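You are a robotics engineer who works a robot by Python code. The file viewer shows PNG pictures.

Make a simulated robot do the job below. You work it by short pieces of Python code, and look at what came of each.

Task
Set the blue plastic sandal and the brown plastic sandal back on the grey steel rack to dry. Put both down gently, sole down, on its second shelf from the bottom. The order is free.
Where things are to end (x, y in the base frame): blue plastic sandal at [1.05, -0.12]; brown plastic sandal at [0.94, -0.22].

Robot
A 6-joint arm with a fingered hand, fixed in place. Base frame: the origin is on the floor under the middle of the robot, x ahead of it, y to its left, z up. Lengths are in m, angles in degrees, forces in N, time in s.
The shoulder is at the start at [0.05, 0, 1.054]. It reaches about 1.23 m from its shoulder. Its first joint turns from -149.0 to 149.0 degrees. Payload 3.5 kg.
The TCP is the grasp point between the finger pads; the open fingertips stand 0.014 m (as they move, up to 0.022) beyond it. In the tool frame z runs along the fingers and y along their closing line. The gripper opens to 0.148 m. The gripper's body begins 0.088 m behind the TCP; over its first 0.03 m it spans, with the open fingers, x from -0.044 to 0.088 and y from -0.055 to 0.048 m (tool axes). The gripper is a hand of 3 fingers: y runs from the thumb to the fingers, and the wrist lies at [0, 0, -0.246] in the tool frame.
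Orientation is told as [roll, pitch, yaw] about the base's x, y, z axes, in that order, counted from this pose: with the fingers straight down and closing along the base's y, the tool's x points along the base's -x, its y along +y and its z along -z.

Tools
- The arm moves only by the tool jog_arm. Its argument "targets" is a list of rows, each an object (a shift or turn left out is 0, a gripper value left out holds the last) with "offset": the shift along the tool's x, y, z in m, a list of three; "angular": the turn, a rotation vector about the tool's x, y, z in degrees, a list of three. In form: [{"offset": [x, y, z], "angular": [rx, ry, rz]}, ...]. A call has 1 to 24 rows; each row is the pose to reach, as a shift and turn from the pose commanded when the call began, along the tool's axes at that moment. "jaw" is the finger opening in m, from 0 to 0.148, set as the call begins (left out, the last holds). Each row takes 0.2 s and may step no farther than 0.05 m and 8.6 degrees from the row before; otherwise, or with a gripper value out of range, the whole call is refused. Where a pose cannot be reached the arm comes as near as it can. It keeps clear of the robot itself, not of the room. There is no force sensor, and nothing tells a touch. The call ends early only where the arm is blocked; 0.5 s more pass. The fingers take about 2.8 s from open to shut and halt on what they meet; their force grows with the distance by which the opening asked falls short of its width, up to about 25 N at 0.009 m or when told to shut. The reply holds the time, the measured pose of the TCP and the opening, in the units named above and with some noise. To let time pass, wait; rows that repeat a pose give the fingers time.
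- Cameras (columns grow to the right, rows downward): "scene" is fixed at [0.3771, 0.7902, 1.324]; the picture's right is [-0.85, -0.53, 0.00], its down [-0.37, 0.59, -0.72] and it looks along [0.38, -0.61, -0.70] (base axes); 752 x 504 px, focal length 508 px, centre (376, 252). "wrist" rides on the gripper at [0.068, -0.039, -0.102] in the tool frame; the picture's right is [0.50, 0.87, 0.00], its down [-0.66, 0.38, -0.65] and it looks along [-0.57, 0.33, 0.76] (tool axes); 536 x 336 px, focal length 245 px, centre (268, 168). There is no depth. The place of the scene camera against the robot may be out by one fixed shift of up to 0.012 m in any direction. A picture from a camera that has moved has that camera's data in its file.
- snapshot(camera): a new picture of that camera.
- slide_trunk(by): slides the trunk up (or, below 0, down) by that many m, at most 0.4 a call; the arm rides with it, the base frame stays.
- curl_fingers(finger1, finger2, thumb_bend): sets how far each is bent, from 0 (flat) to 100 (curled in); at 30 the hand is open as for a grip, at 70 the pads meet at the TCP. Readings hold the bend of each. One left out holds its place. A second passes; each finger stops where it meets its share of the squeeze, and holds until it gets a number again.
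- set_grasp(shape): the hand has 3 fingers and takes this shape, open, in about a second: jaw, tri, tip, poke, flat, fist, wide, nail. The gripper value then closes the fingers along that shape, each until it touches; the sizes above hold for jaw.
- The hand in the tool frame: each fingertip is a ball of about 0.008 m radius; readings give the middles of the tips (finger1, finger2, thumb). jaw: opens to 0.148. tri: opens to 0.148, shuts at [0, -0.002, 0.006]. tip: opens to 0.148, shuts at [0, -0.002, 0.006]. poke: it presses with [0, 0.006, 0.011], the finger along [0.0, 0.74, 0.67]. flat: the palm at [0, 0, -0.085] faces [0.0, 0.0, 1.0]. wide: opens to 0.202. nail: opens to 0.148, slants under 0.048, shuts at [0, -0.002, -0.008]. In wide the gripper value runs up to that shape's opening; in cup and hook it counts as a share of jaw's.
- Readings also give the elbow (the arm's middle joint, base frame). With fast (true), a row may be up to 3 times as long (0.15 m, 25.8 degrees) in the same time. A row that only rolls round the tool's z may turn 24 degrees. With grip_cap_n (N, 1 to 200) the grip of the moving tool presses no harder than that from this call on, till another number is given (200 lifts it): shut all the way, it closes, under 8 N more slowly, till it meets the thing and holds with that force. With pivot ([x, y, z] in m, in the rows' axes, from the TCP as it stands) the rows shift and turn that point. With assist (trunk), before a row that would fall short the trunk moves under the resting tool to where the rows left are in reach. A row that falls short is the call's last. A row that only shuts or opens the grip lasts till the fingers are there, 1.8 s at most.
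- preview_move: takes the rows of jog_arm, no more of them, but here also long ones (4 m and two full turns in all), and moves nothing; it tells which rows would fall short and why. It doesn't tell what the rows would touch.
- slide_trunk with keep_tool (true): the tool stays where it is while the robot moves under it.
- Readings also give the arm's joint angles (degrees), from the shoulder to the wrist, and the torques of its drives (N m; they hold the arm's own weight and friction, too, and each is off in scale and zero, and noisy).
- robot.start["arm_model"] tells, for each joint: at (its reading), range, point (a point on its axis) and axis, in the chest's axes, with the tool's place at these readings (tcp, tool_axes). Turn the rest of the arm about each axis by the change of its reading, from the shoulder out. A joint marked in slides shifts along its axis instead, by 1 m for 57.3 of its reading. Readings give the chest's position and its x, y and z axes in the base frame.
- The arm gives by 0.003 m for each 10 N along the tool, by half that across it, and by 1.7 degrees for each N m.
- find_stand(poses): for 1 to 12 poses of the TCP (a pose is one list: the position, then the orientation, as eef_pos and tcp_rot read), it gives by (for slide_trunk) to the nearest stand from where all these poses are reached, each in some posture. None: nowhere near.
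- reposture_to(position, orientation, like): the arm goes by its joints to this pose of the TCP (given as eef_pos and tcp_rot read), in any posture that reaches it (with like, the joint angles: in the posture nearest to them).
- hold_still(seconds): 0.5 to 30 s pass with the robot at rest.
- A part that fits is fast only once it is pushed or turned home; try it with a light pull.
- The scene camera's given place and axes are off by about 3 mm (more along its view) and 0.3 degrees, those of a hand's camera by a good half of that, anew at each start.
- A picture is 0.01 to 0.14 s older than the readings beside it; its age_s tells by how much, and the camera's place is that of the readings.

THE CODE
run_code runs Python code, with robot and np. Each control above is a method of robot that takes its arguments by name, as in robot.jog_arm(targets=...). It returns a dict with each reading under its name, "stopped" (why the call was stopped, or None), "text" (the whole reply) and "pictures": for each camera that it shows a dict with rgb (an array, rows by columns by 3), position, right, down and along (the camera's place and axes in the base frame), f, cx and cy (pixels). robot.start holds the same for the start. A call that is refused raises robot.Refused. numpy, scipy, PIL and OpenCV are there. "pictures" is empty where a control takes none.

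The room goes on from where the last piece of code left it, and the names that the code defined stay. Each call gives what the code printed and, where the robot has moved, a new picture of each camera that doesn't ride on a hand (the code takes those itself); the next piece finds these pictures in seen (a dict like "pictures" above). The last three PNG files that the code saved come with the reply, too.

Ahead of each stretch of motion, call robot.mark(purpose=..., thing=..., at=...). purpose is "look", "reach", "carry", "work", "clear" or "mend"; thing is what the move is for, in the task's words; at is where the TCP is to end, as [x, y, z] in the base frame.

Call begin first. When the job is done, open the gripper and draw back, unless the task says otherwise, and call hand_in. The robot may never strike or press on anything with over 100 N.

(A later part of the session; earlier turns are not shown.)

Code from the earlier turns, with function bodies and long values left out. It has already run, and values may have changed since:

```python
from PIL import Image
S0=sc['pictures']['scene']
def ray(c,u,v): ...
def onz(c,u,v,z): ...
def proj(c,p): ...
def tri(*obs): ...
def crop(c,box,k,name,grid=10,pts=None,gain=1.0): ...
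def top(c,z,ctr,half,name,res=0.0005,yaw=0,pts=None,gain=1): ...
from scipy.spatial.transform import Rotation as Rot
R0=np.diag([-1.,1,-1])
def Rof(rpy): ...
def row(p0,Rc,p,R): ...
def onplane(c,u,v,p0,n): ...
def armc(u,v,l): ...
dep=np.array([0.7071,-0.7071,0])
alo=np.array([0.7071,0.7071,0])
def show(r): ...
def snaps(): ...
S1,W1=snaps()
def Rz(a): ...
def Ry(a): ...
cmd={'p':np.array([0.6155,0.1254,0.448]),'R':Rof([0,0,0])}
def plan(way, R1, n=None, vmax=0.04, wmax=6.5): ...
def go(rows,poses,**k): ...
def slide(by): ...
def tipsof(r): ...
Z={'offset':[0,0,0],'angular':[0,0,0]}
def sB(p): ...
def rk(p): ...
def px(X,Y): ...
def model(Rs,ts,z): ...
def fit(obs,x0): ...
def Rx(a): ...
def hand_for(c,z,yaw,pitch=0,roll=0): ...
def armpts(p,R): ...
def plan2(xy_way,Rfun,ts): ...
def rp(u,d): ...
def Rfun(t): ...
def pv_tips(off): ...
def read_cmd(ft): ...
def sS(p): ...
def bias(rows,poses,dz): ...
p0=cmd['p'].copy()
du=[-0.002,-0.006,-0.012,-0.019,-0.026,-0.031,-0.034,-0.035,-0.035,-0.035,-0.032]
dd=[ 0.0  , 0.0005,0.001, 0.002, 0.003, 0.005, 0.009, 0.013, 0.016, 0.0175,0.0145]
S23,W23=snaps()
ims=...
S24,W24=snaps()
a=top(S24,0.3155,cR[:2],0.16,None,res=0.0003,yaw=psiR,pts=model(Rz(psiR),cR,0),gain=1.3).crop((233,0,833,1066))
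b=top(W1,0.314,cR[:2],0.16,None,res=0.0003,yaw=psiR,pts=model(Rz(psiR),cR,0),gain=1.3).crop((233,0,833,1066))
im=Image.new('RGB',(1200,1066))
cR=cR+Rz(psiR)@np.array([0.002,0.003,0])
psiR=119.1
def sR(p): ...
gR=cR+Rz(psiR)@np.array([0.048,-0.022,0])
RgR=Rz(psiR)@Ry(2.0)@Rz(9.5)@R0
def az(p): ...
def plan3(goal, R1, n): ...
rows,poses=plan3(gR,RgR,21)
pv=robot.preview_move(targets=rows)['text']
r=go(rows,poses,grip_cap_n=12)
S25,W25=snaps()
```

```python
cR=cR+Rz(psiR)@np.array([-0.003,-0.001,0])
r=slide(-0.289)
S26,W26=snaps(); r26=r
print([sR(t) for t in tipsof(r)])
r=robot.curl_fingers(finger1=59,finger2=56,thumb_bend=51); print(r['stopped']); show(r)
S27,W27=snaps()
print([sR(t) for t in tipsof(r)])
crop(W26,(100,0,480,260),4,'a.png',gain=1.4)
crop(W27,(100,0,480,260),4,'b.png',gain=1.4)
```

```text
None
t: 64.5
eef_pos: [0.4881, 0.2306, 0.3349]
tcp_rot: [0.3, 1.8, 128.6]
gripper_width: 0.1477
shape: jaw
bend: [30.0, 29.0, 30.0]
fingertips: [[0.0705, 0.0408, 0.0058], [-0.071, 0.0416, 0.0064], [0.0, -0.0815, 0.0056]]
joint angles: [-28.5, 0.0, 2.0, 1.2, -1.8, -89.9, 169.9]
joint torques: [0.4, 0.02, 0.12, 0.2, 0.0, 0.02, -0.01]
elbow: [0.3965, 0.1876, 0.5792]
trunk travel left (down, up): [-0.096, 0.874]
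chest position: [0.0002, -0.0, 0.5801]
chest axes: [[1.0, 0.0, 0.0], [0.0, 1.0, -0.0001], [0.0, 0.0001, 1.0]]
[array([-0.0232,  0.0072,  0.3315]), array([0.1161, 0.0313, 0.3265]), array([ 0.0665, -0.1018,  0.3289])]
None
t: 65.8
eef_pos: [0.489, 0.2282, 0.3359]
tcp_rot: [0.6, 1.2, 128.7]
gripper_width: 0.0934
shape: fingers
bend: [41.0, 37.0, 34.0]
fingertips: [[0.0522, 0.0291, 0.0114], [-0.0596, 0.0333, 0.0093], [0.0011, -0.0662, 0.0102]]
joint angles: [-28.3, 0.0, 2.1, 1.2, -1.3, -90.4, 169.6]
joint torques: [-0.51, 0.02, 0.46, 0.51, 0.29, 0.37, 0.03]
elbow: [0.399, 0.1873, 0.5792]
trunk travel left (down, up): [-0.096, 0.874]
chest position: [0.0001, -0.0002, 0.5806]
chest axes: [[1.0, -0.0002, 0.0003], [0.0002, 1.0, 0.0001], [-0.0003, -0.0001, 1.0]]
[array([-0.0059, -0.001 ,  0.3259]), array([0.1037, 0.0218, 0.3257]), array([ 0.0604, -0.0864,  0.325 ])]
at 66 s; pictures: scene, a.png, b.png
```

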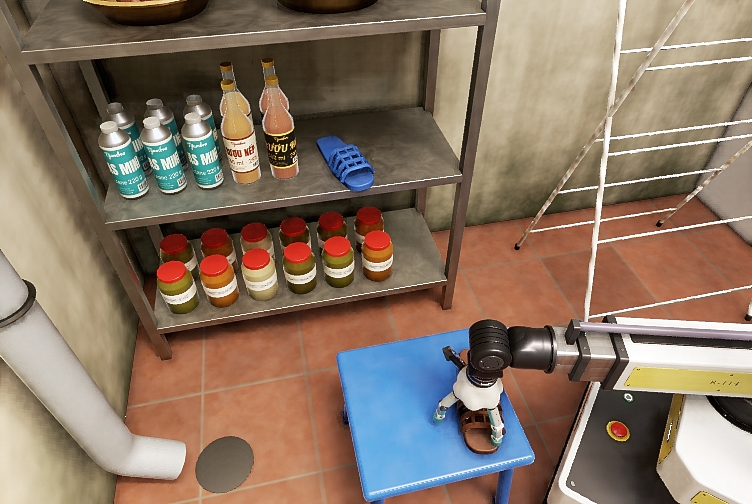

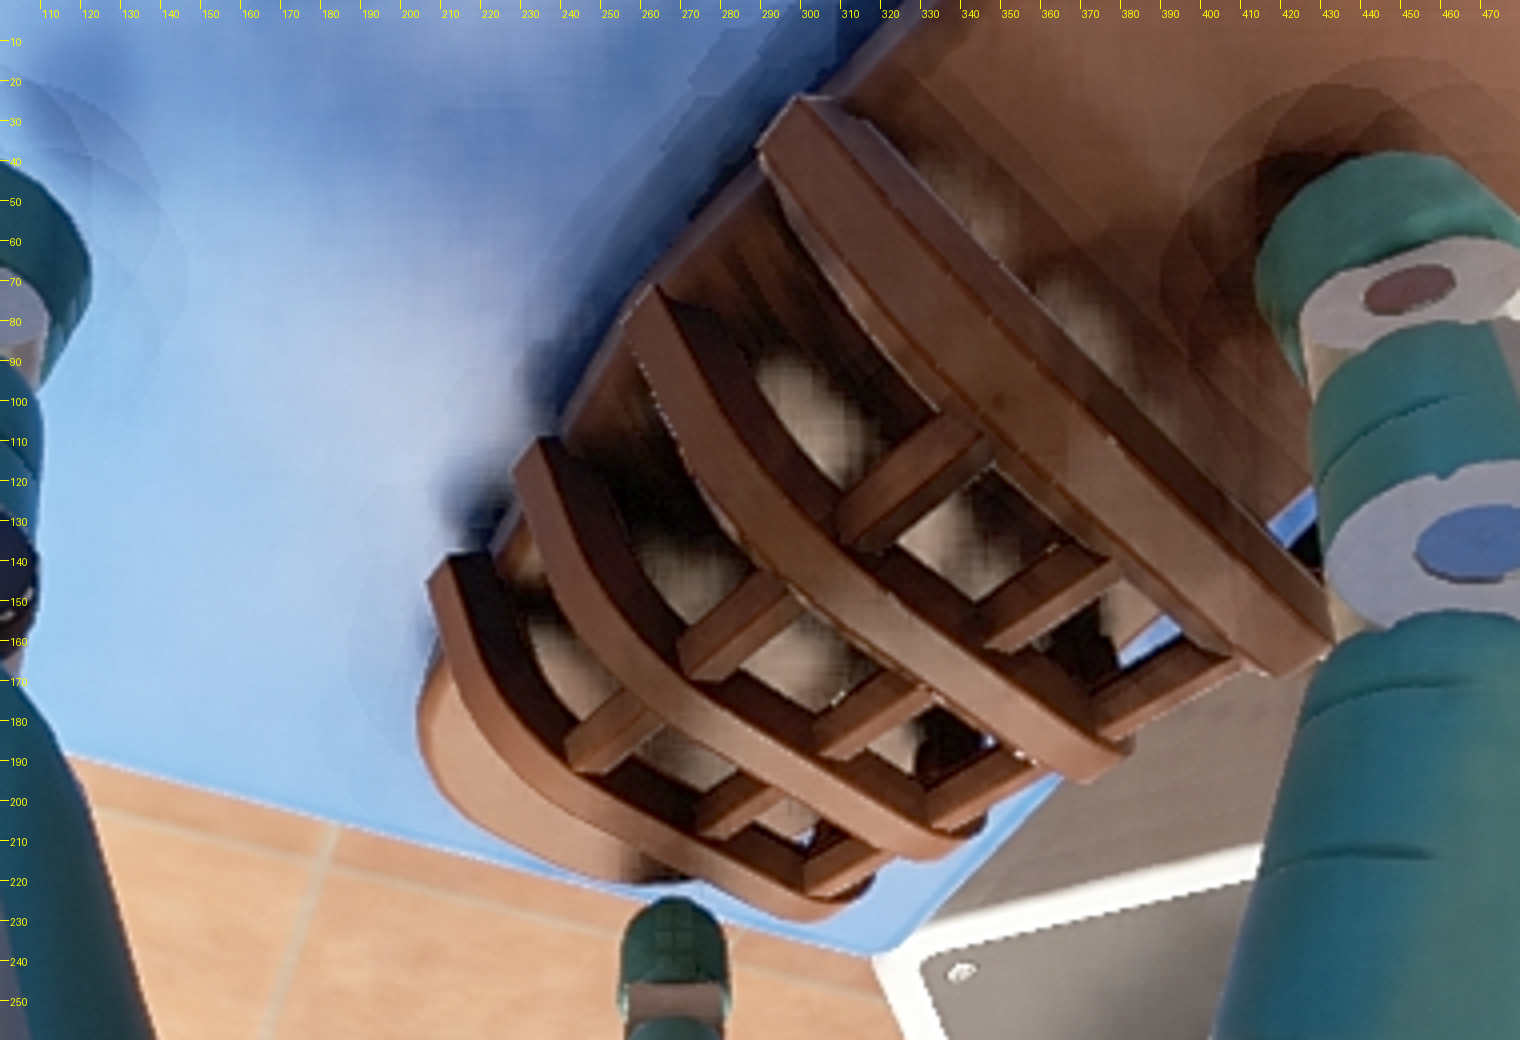

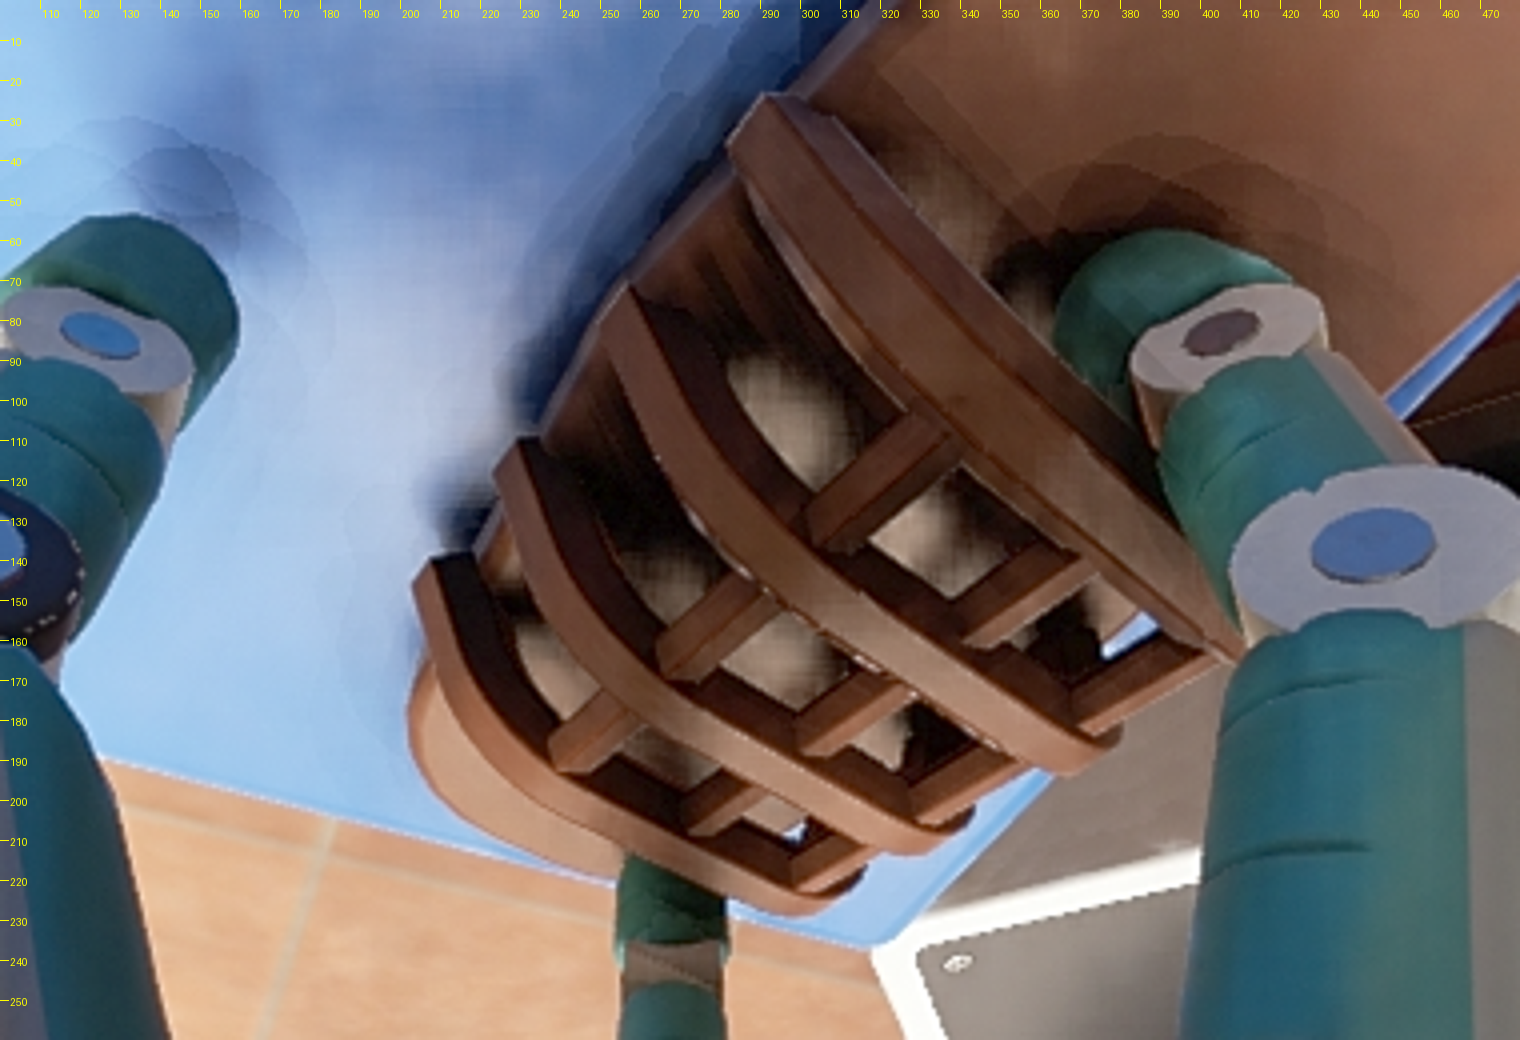

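```python
r=robot.jog_arm(targets=[Z]*2,jaw=0.068,grip_cap_n=9); print(r['stopped']); show(r)
S28,W28=snaps(); r28=r
print([sR(t) for t in tipsof(r)])
crop(W28,(100,0,480,260),4,'b.png',gain=1.4)
crop(S28,(420,330,540,470),8,'c.png')
```

```text
None
t: 70.0
eef_pos: [0.4886, 0.2303, 0.336]
tcp_rot: [0.2, 1.8, 128.7]
gripper_width: 0.0704
shape: jaw
bend: [43.0, 52.0, 55.0]
fingertips: [[0.0515, 0.0259, 0.0058], [-0.0371, 0.016, 0.006], [-0.0003, -0.0337, 0.0045]]
joint angles: [-28.5, 0.0, 2.0, 1.1, -1.8, -89.9, 169.9]
joint torques: [0.39, 0.02, -0.17, 0.15, 0.03, -0.02, 0.0]
elbow: [0.3946, 0.1847, 0.5809]
joints allow a turn about the tool's z of: [0.0, -340.0]
trunk travel left (down, up): [-0.096, 0.874]
chest position: [0.0002, -0.0, 0.5805]
chest axes: [[1.0, 0.0, -0.0001], [0.0, 1.0, -0.0001], [0.0001, 0.0001, 1.0]]
[array([-0.0025, -0.0048,  0.3319]), array([0.0864, 0.0002, 0.3289]), array([ 0.0585, -0.0549,  0.3314])]
at 70 s; pictures: scene, b.png, c.png
```

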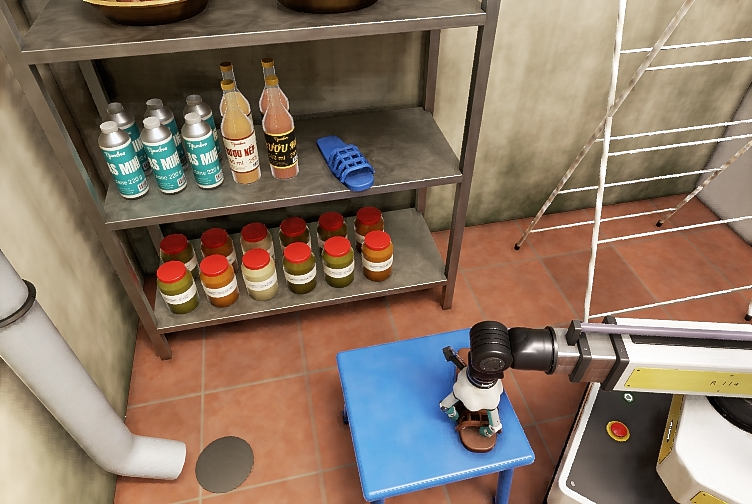

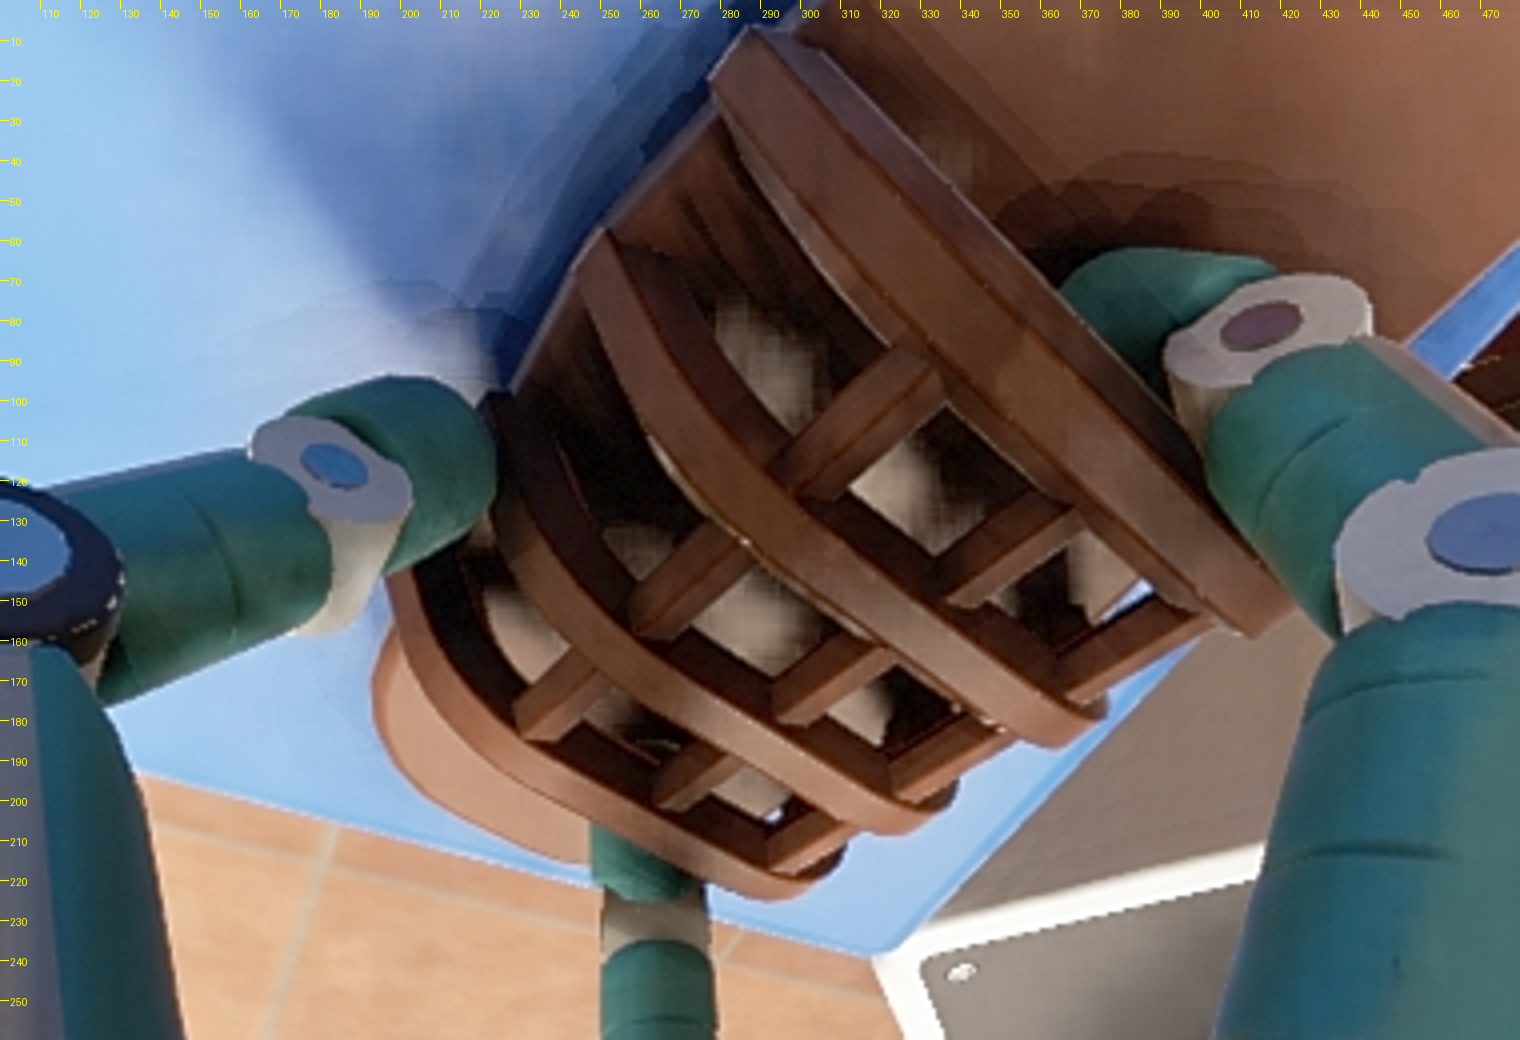

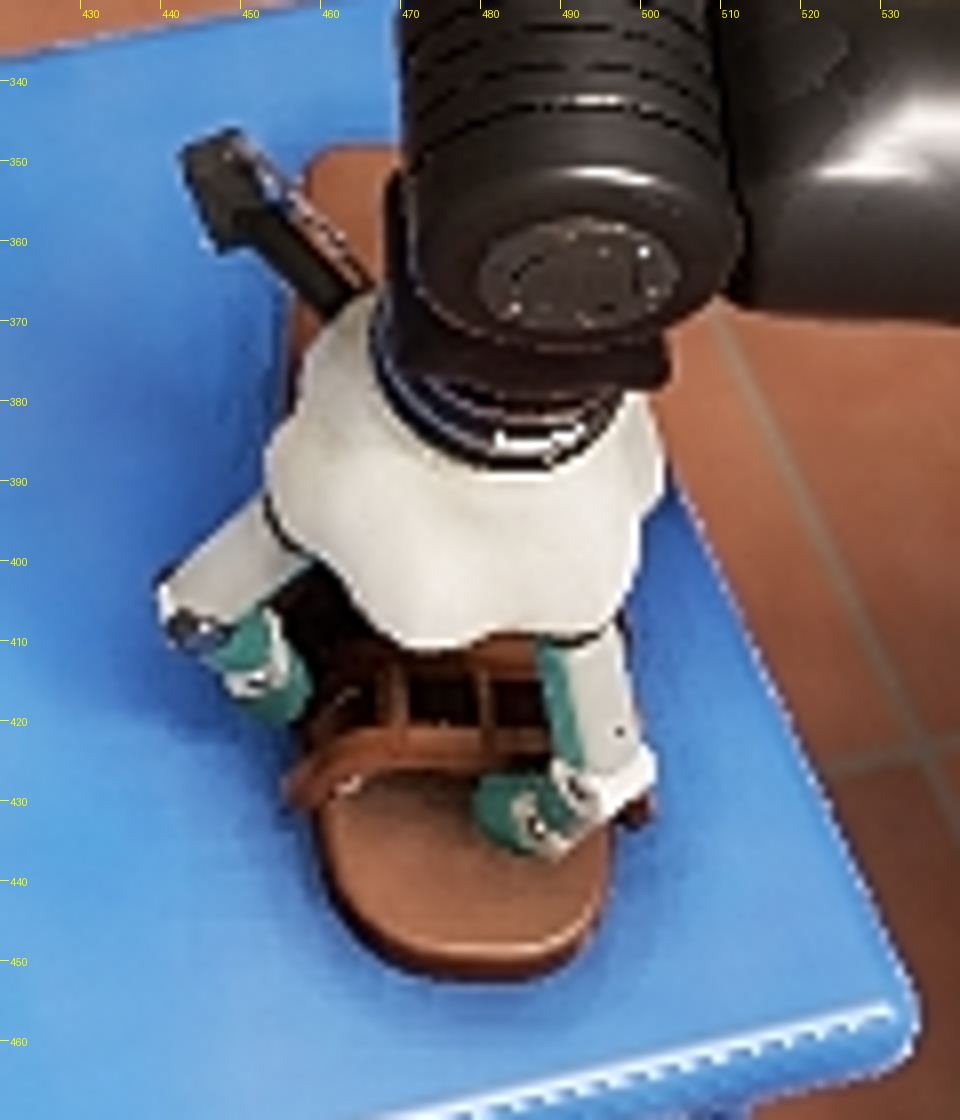

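```python
robot.mark(purpose='carry',thing='brown plastic sandal',at=[0.925,-0.187,0.587])
r=slide(0.03)
S29,W29=snaps(); r29=r
print([sR(t) for t in tipsof(r)])
crop(W29,(100,0,480,260),4,'b.png',gain=1.4)
crop(S29,(420,320,540,470),8,'c.png')
```

```text
None
t: 71.1
eef_pos: [0.4904, 0.2282, 0.3669]
tcp_rot: [0.3, 1.6, 128.5]
gripper_width: 0.0705
shape: jaw
bend: [43.0, 53.0, 55.0]
fingertips: [[0.0515, 0.0259, 0.0058], [-0.0367, 0.0158, 0.0052], [-0.0003, -0.0337, 0.0045]]
joint angles: [-28.4, 0.0, 2.0, 1.2, -1.7, -89.9, 169.8]
joint torques: [-0.04, 0.02, 0.03, 0.34, -0.12, 0.01, 0.01]
elbow: [0.3974, 0.1887, 0.6115]
trunk travel left (down, up): [-0.126, 0.844]
chest position: [0.0003, -0.0002, 0.6114]
chest axes: [[1.0, 0.0, -0.0001], [0.0, 1.0, -0.0001], [0.0001, 0.0001, 1.0]]
[array([-0.0052, -0.0051,  0.3627]), array([ 0.0835, -0.0007,  0.3608]), array([ 0.0557, -0.0555,  0.3622])]
at 71 s; pictures: scene, b.png, c.png
```

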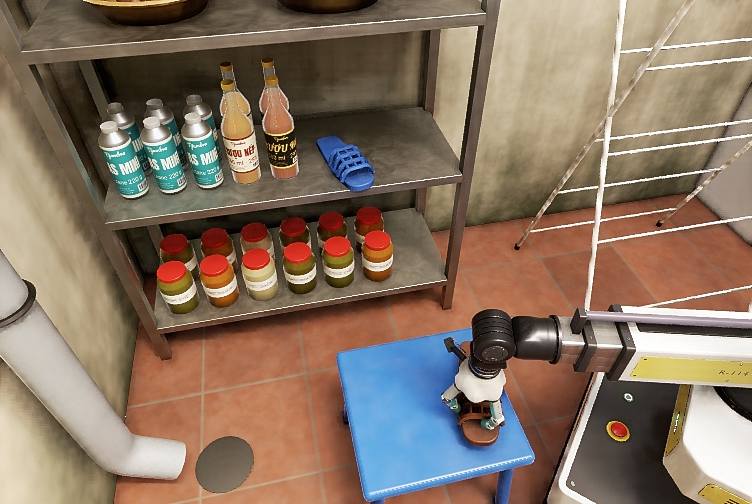

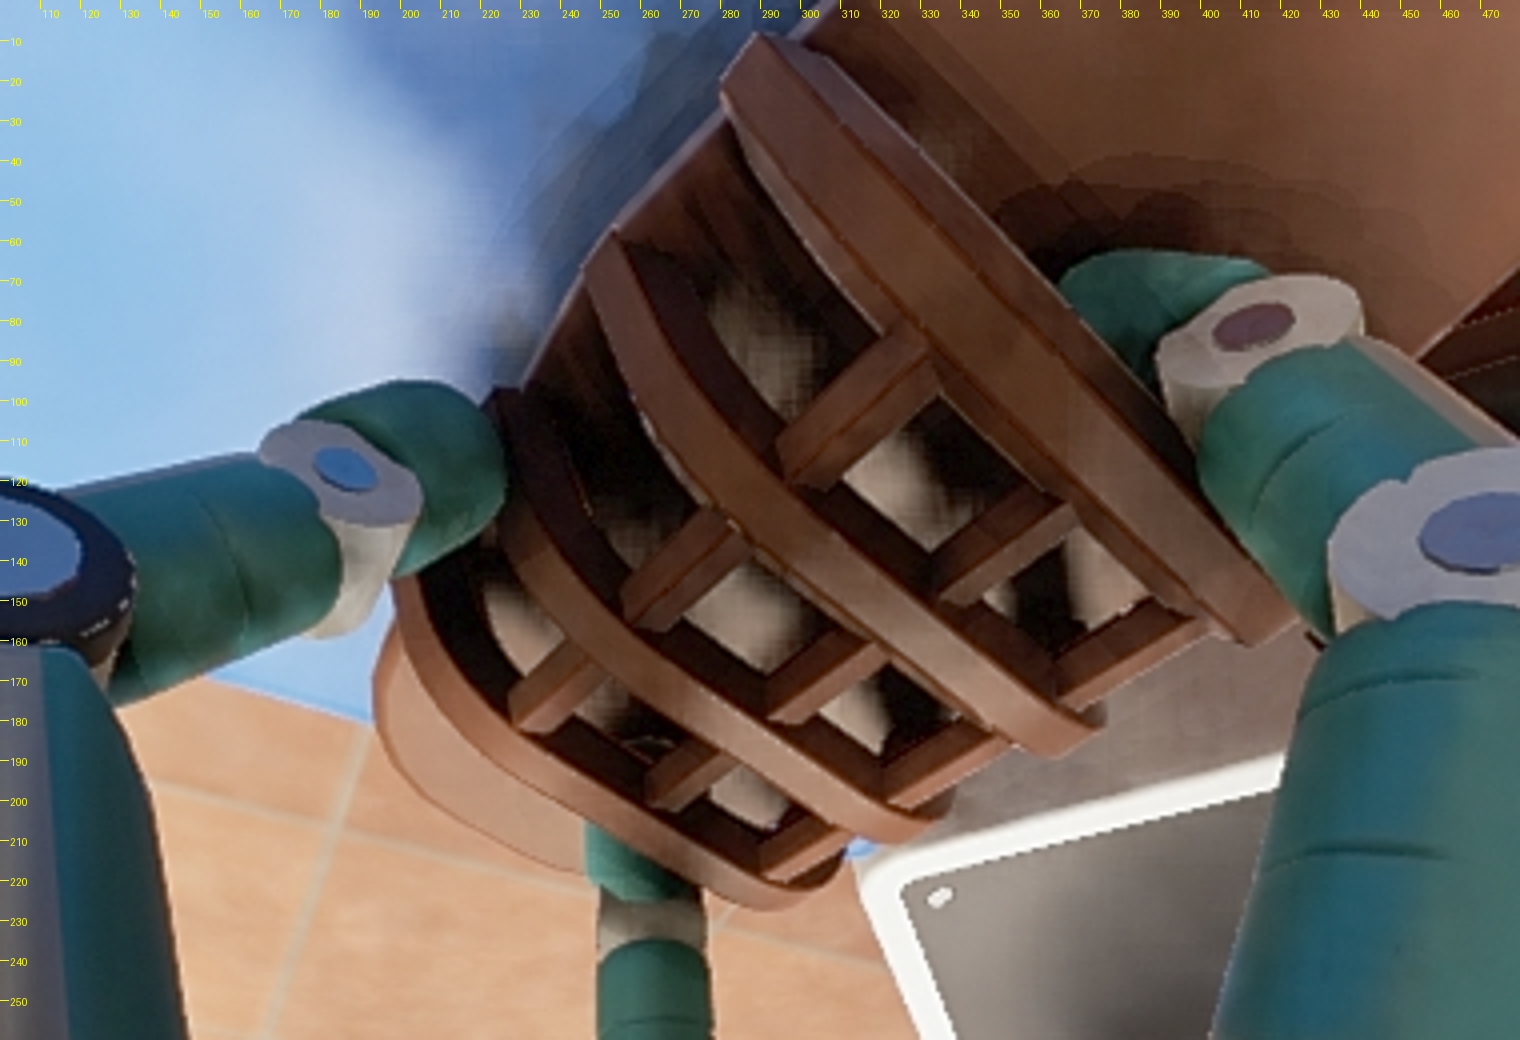

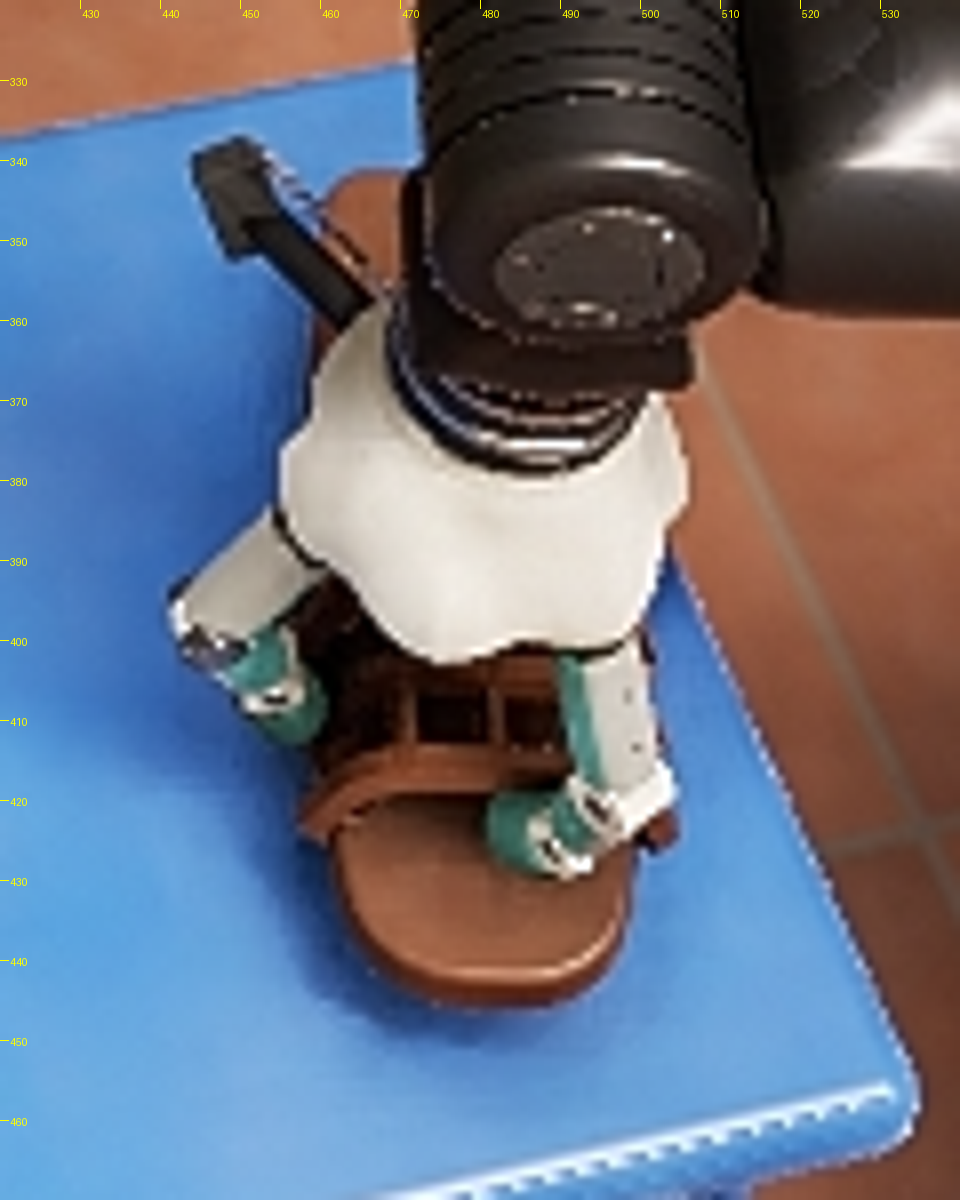

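```python
def px4(X,Y): return (100+X/4,Y/4)
FR=[((797,97),(757,33),.0125),((653,286),(612,229),.013),((540,438),(498,388),.0125),((985,640),(940,597),.049),((817,752),(770,715),.0445),((697,832),(647,805),.040),((1095,735),(1060,703),.049),((925,825),(885,803),.0445),((805,893),(762,877),.040),((567,740),(510,702),.038),((680,655),(622,600),.0425)]
MR=np.array([sR(onz(W26,*px4(*a),0.30+z))-[0,0,.3] for a,b,z in FR]); print(MR)
# scene: toe highlight, heel corner, the front band's two ends (first picture -> now)
def p8(X,Y): return (420+X/8,320+Y/8)
SR=[((484.5,449.7),p8(505,975),.0155),((462.3,350.8),p8(335,183),.0155),((461,432),p8(305,830),.013),((504.5,434),p8(665,845),.013)]
MSR=[sR(onz(S0,*a,0.30+z))-[0,0,.3]+np.array([-0.003,-0.001,0]) for a,b,z in SR]; print(MSR)
obs=[(W29,m,px4(*f[1]),1) for m,f in zip(MR,FR)]+[(S29,m,f[1],1.5) for m,f in zip(MSR,SR)]
x,e=fit(obs,np.r_[cR[:2],0.33,0,0,psiR]); print(x,e)
Rs=Rot.from_euler('xyz',x[3:],degrees=True).as_matrix()
print('tips in the sandal frame',[Rs.T@(t-x[:3]) for t in tipsof(r29)],'lowest',min(p[2] for p in model(Rs,x[:3],0)))
pT=np.array([0.4892,0.2288,0.366]); RT=Rof([0.3,1.7,128.6])
Rts=RT.T@Rs; tts=RT.T@(x[:3]-pT)
r=slide(0.245)
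S30,W30=snaps()
crop(W30,(100,0,480,260),4,'b.png',gain=1.4)
pT2=np.array(r['eef_pos']);RT2=Rof(r['tcp_rot'])
crop(S30,(420,200,580,420),6,'c.png',pts=model(RT2@Rts,pT2+RT2@tts,0.016))
```

```text
[[-0.0012 -0.0468  0.0125]
 [ 0.0253 -0.0465  0.013 ]
 [ 0.0516 -0.0456  0.0125]
 [ 0.0234  0.0016  0.049 ]
 [ 0.0515  0.0026  0.0445]
 [ 0.0776  0.0038  0.04  ]
 [ 0.0245  0.0248  0.049 ]
 [ 0.0522  0.0254  0.0445]
 [ 0.078   0.0272  0.04  ]
 [ 0.0758 -0.0217  0.038 ]
 [ 0.0513 -0.0214  0.0425]]
[array([ 0.1213, -0.001 ,  0.0155]), array([-0.1181, -0.0292,  0.0155]), array([ 0.0845, -0.0458,  0.013 ]), array([0.0842, 0.0445, 0.013 ])]
[  0.5013   0.1774   0.3301   3.1965  -0.7632 118.0576] [ 0.3  0.3  0.1  0.2  0.2  0.3 -0.4 -1.3 -0.4  0.4  0.3 -0.  -0.9  0.2
 -0.3 -0.   0.1  0.2  1.  -0.7  1.   1.2 -3.  -1.4 -1.8 -0.1 -0.9 -0.3
 -1.5 -0.8]
tips in the sandal frame [array([-0.0051,  0.0037,  0.0325]), array([0.0834, 0.0095, 0.029 ]), array([ 0.0566, -0.0456,  0.0339])] lowest 0.3268919294885259
None
t: 74.5
eef_pos: [0.49, 0.23, 0.6106]
tcp_rot: [0.3, 1.6, 128.5]
gripper_width: 0.0737
shape: jaw
bend: [50.0, 47.0, 51.0]
fingertips: [[0.0404, 0.0213, 0.006], [-0.0435, 0.0228, 0.0058], [-0.0001, -0.0423, 0.0057]]
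joint angles: [-28.4, 0.0, 2.0, 1.2, -1.7, -89.9, 169.8]
joint torques: [0.17, 0.02, -0.23, 0.17, -0.12, 0.01, 0.02]
elbow: [0.3965, 0.1905, 0.8548]
trunk travel left (down, up): [-0.371, 0.599]
chest position: [0.0008, -0.0006, 0.8561]
chest axes: [[1.0, 0.0, -0.0001], [0.0, 1.0, -0.0001], [0.0001, 0.0001, 1.0]]
at 75 s; pictures: scene, b.png, c.png
```

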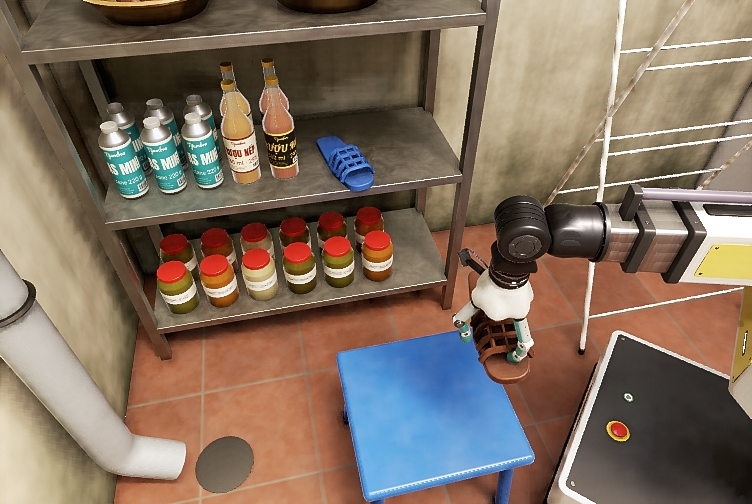

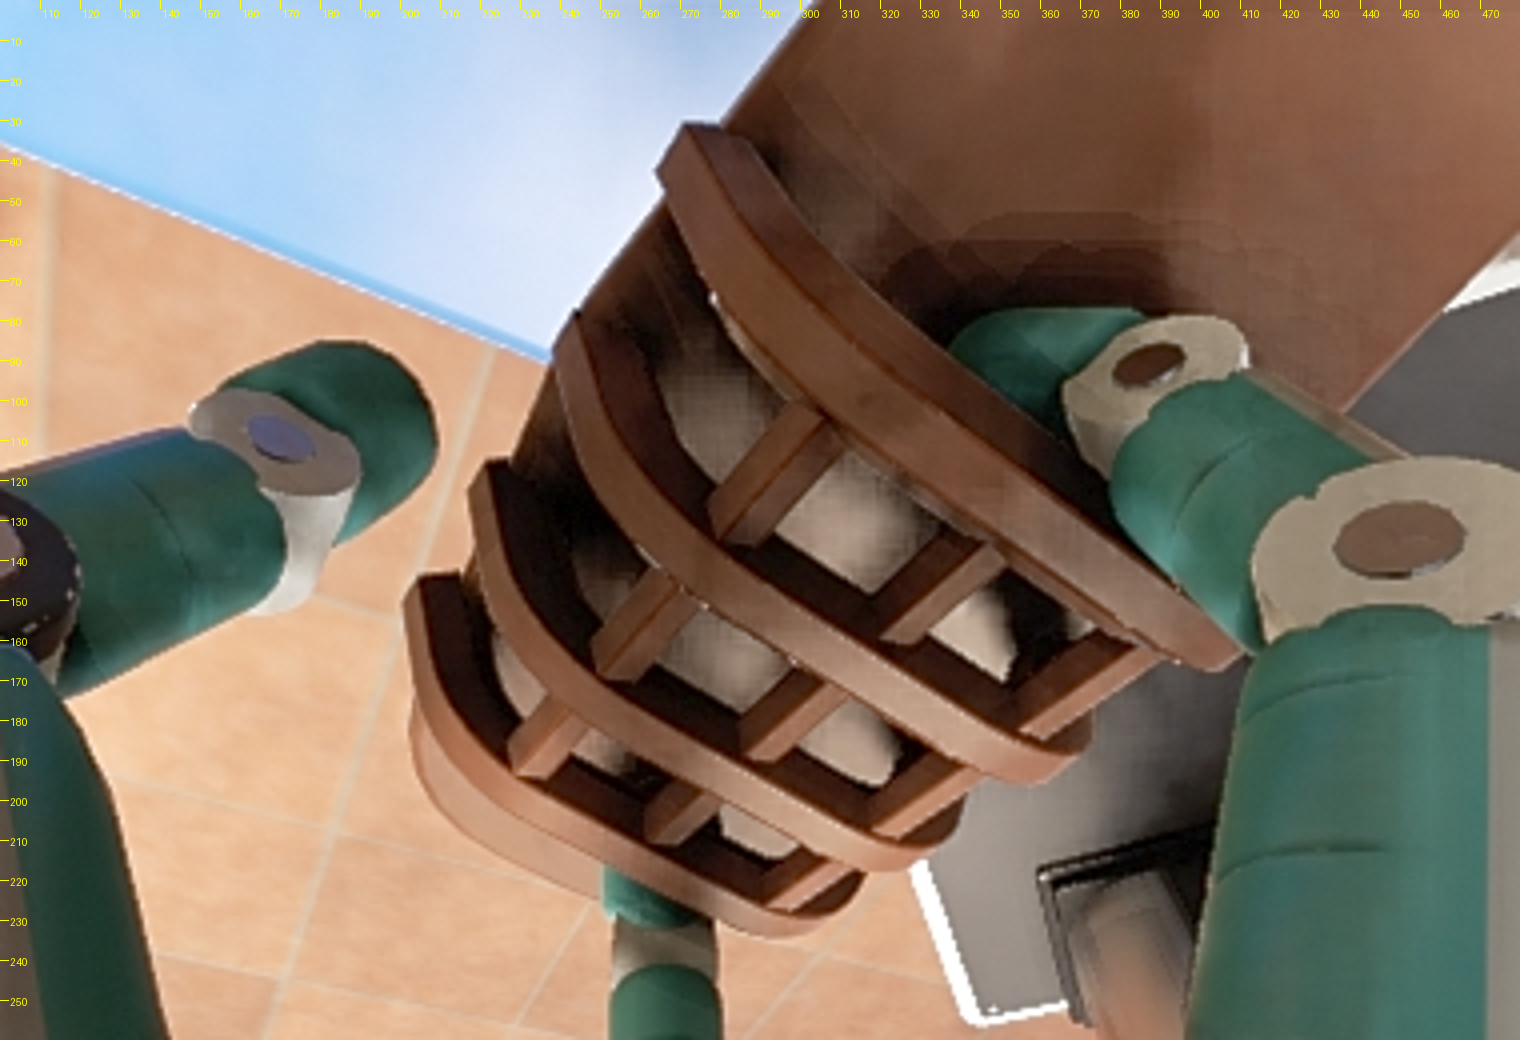

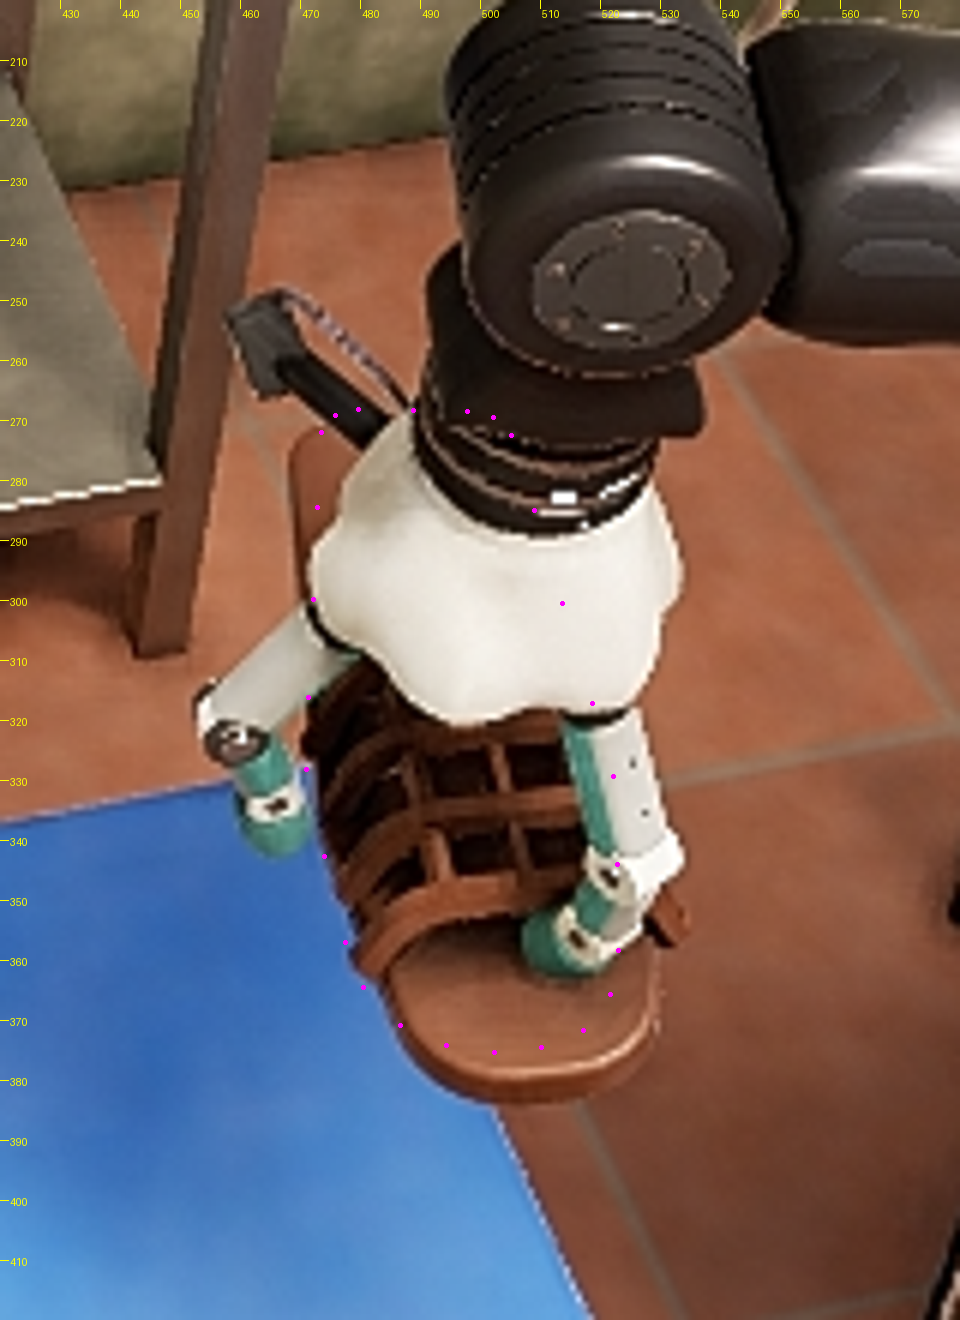

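```python
S31,W31=snaps()
obsW=[(685,123),(578,311),(487,463),(880,637),(742,753),(645,838),(1020,735),(870,830),(762,905),(508,745),(592,650)]
def p6(X,Y): return (420+X/6,200+Y/6)
obsS=[p6(540,1073),p6(300,437),p6(362,970),p6(672,940)]
obs=[(W30,m,px4(*f),1) for m,f in zip(MR,obsW)]+[(S30,m,f,1.0) for m,f in zip(MSR,obsS)]
x,e=fit(obs,np.r_[cR[:2],0.575,0,0,psiR]); print(x,e)
Rs=Rot.from_euler('xyz',x[3:],degrees=True).as_matrix()
pT=np.array([0.4893,0.229,0.6107]); RT=Rof([0.3,1.65,128.55])
print('tips in the sandal frame',[Rs.T@(pT+RT@np.array(t)-x[:3]) for t in r['fingertips']],'lowest',min(p[2] for p in model(Rs,x[:3],0)))
Rts=RT.T@Rs; tts=RT.T@(x[:3]-pT)
crop(W31,(100,0,480,260),4,'b.png',gain=1.4,pts=[Rs@m+x[:3] for m in MR])
crop(S31,(420,200,580,420),6,'c.png',pts=model(Rs,x[:3],0.016))
```

```text
[  0.497    0.1827   0.5758   6.3655   0.7299 123.9446] [ 0.4 -0.2 -1.2 -0.7  0.  -1.3  0.  -0.6 -0.   0.4  0.2  0.2 -1.2  0.1
 -1.   0.8  0.6  0.1  0.8 -0.2  1.2  1.6  0.5 -0.7 -0.3  0.5 -1.1  0.6
  0.5  0.7]
tips in the sandal frame [array([0.0002, 0.0019, 0.0302]), array([0.0837, 0.0099, 0.0281]), array([ 0.0456, -0.058 ,  0.0362])] lowest 0.5703473865326666
at 75 s; pictures: b.png, c.png
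```

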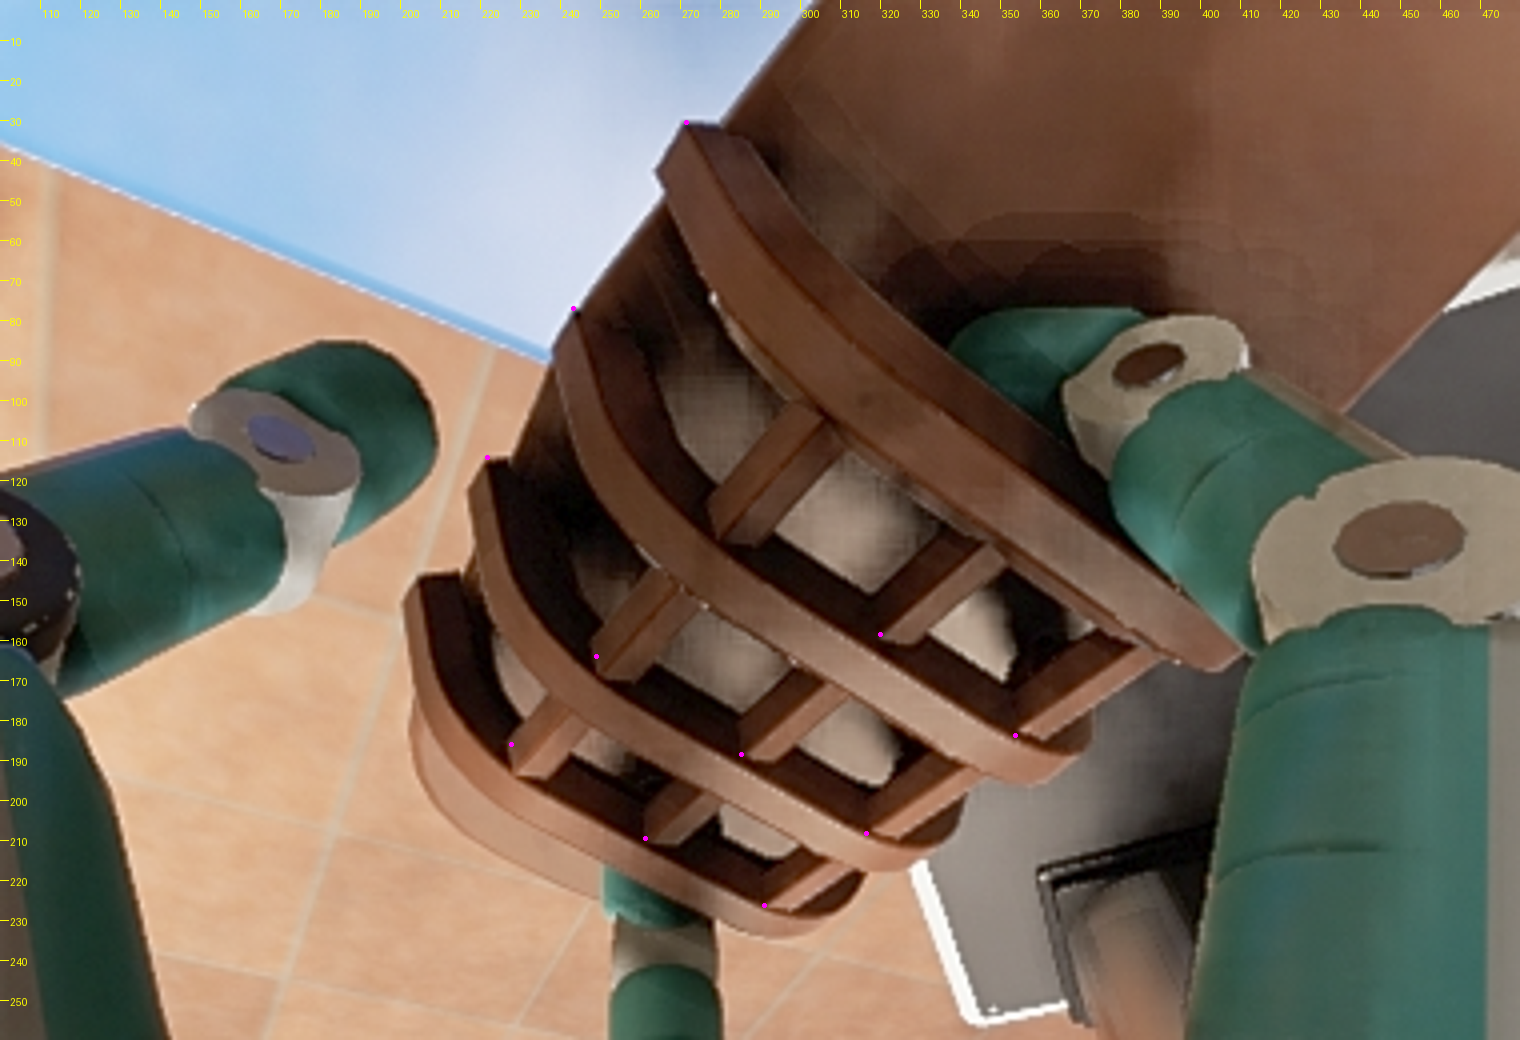

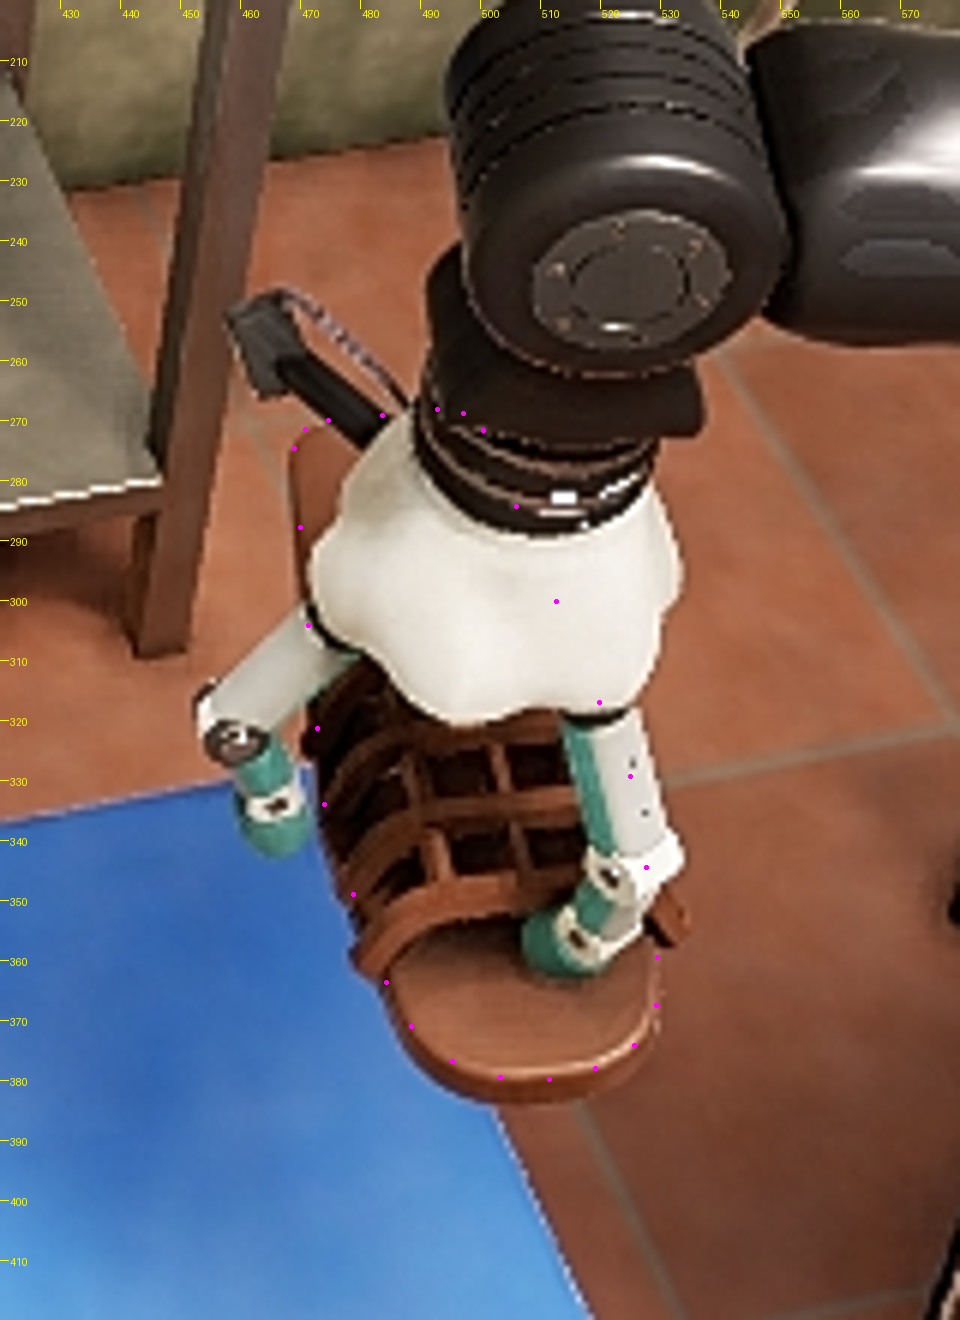

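```python
goalR=rp(0.1415,0.110)
pP,RP=hand_for(goalR[:2],0.55,147,0.0,3.0); print(goalR,pP,rk(pP),Rot.from_matrix(RP@R0).as_euler('xyz',degrees=True),armpts(pP,RP))
pre=rp(0.118,-0.21)
rows,poses=plan([pre],RP,n=16)
p,R=poses[-1]; pts=np.array([rk(q) for q in model(R@Rts,p+R@tts,0)]); print('max depth',pts[:,1].max(),'low',pts[:,2].min(),'u',pts[:,0].min(),pts[:,0].max())
pv=robot.preview_move(targets=rows)['text']; print(pv); assert pv.startswith('every')
robot.mark(purpose='carry',thing='brown plastic sandal',at=[float(v) for v in pP])
r=go(rows,poses)
S32,W32=snaps()
pT2=np.array(r['eef_pos']);RT2=Rof(r['tcp_rot'])
crop(W32,(100,0,480,260),4,'b.png',gain=1.6,pts=[RT2@(Rts@m+tts)+pT2 for m in MR])
crop(S32,(310,100,500,280),6,'c.png',pts=model(RT2@Rts,pT2+RT2@tts,0.016),gain=1.3)
```

```text
[ 0.9448 -0.2257  0.    ] [ 0.9189 -0.1881  0.5889] [0.1497 0.0651 0.5889] [ -3.114    1.1909 151.5422] {'wrist': array([0.1355, 0.064 , 0.8345]), 'r': np.float64(0.8804), 'bracket': array([ 0.064 , -0.0352,  0.9105]), 'postgap': 0.083, 'cam': array([0.2101, 0.1281, 0.7029])}
max depth -0.0391 low 0.5714 u 0.0539 0.1638
every row is in reach
fingertips at the last pose, as now bent (base frame): [[0.728, -0.052, 0.604], [0.654, -0.014, 0.603], [0.723, 0.022, 0.607]]
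None
t: 78.3
eef_pos: [0.7038, -0.0141, 0.6105]
tcp_rot: [-3.2, 1.1, 151.8]
gripper_width: 0.0721
shape: jaw
bend: [50.0, 50.0, 51.0]
fingertips: [[0.0403, 0.0217, 0.005], [-0.0404, 0.0216, 0.0066], [-0.0001, -0.0423, 0.0057]]
joint angles: [2.2, 0.0, 6.2, 5.4, 2.5, -87.5, 115.9]
joint torques: [-0.49, 0.02, -0.26, -0.17, -0.04, 0.15, 0.04]
elbow: [0.5923, -0.0192, 0.8558]
joints allow a turn about the tool's z of: [50.0, -280.0]
trunk travel left (down, up): [-0.371, 0.599]
chest position: [0.0008, -0.0007, 0.8562]
chest axes: [[1.0, 0.0, -0.0001], [0.0, 1.0, 0.0], [0.0001, 0.0, 1.0]]
at 78 s; pictures: scene, b.png, c.png
```

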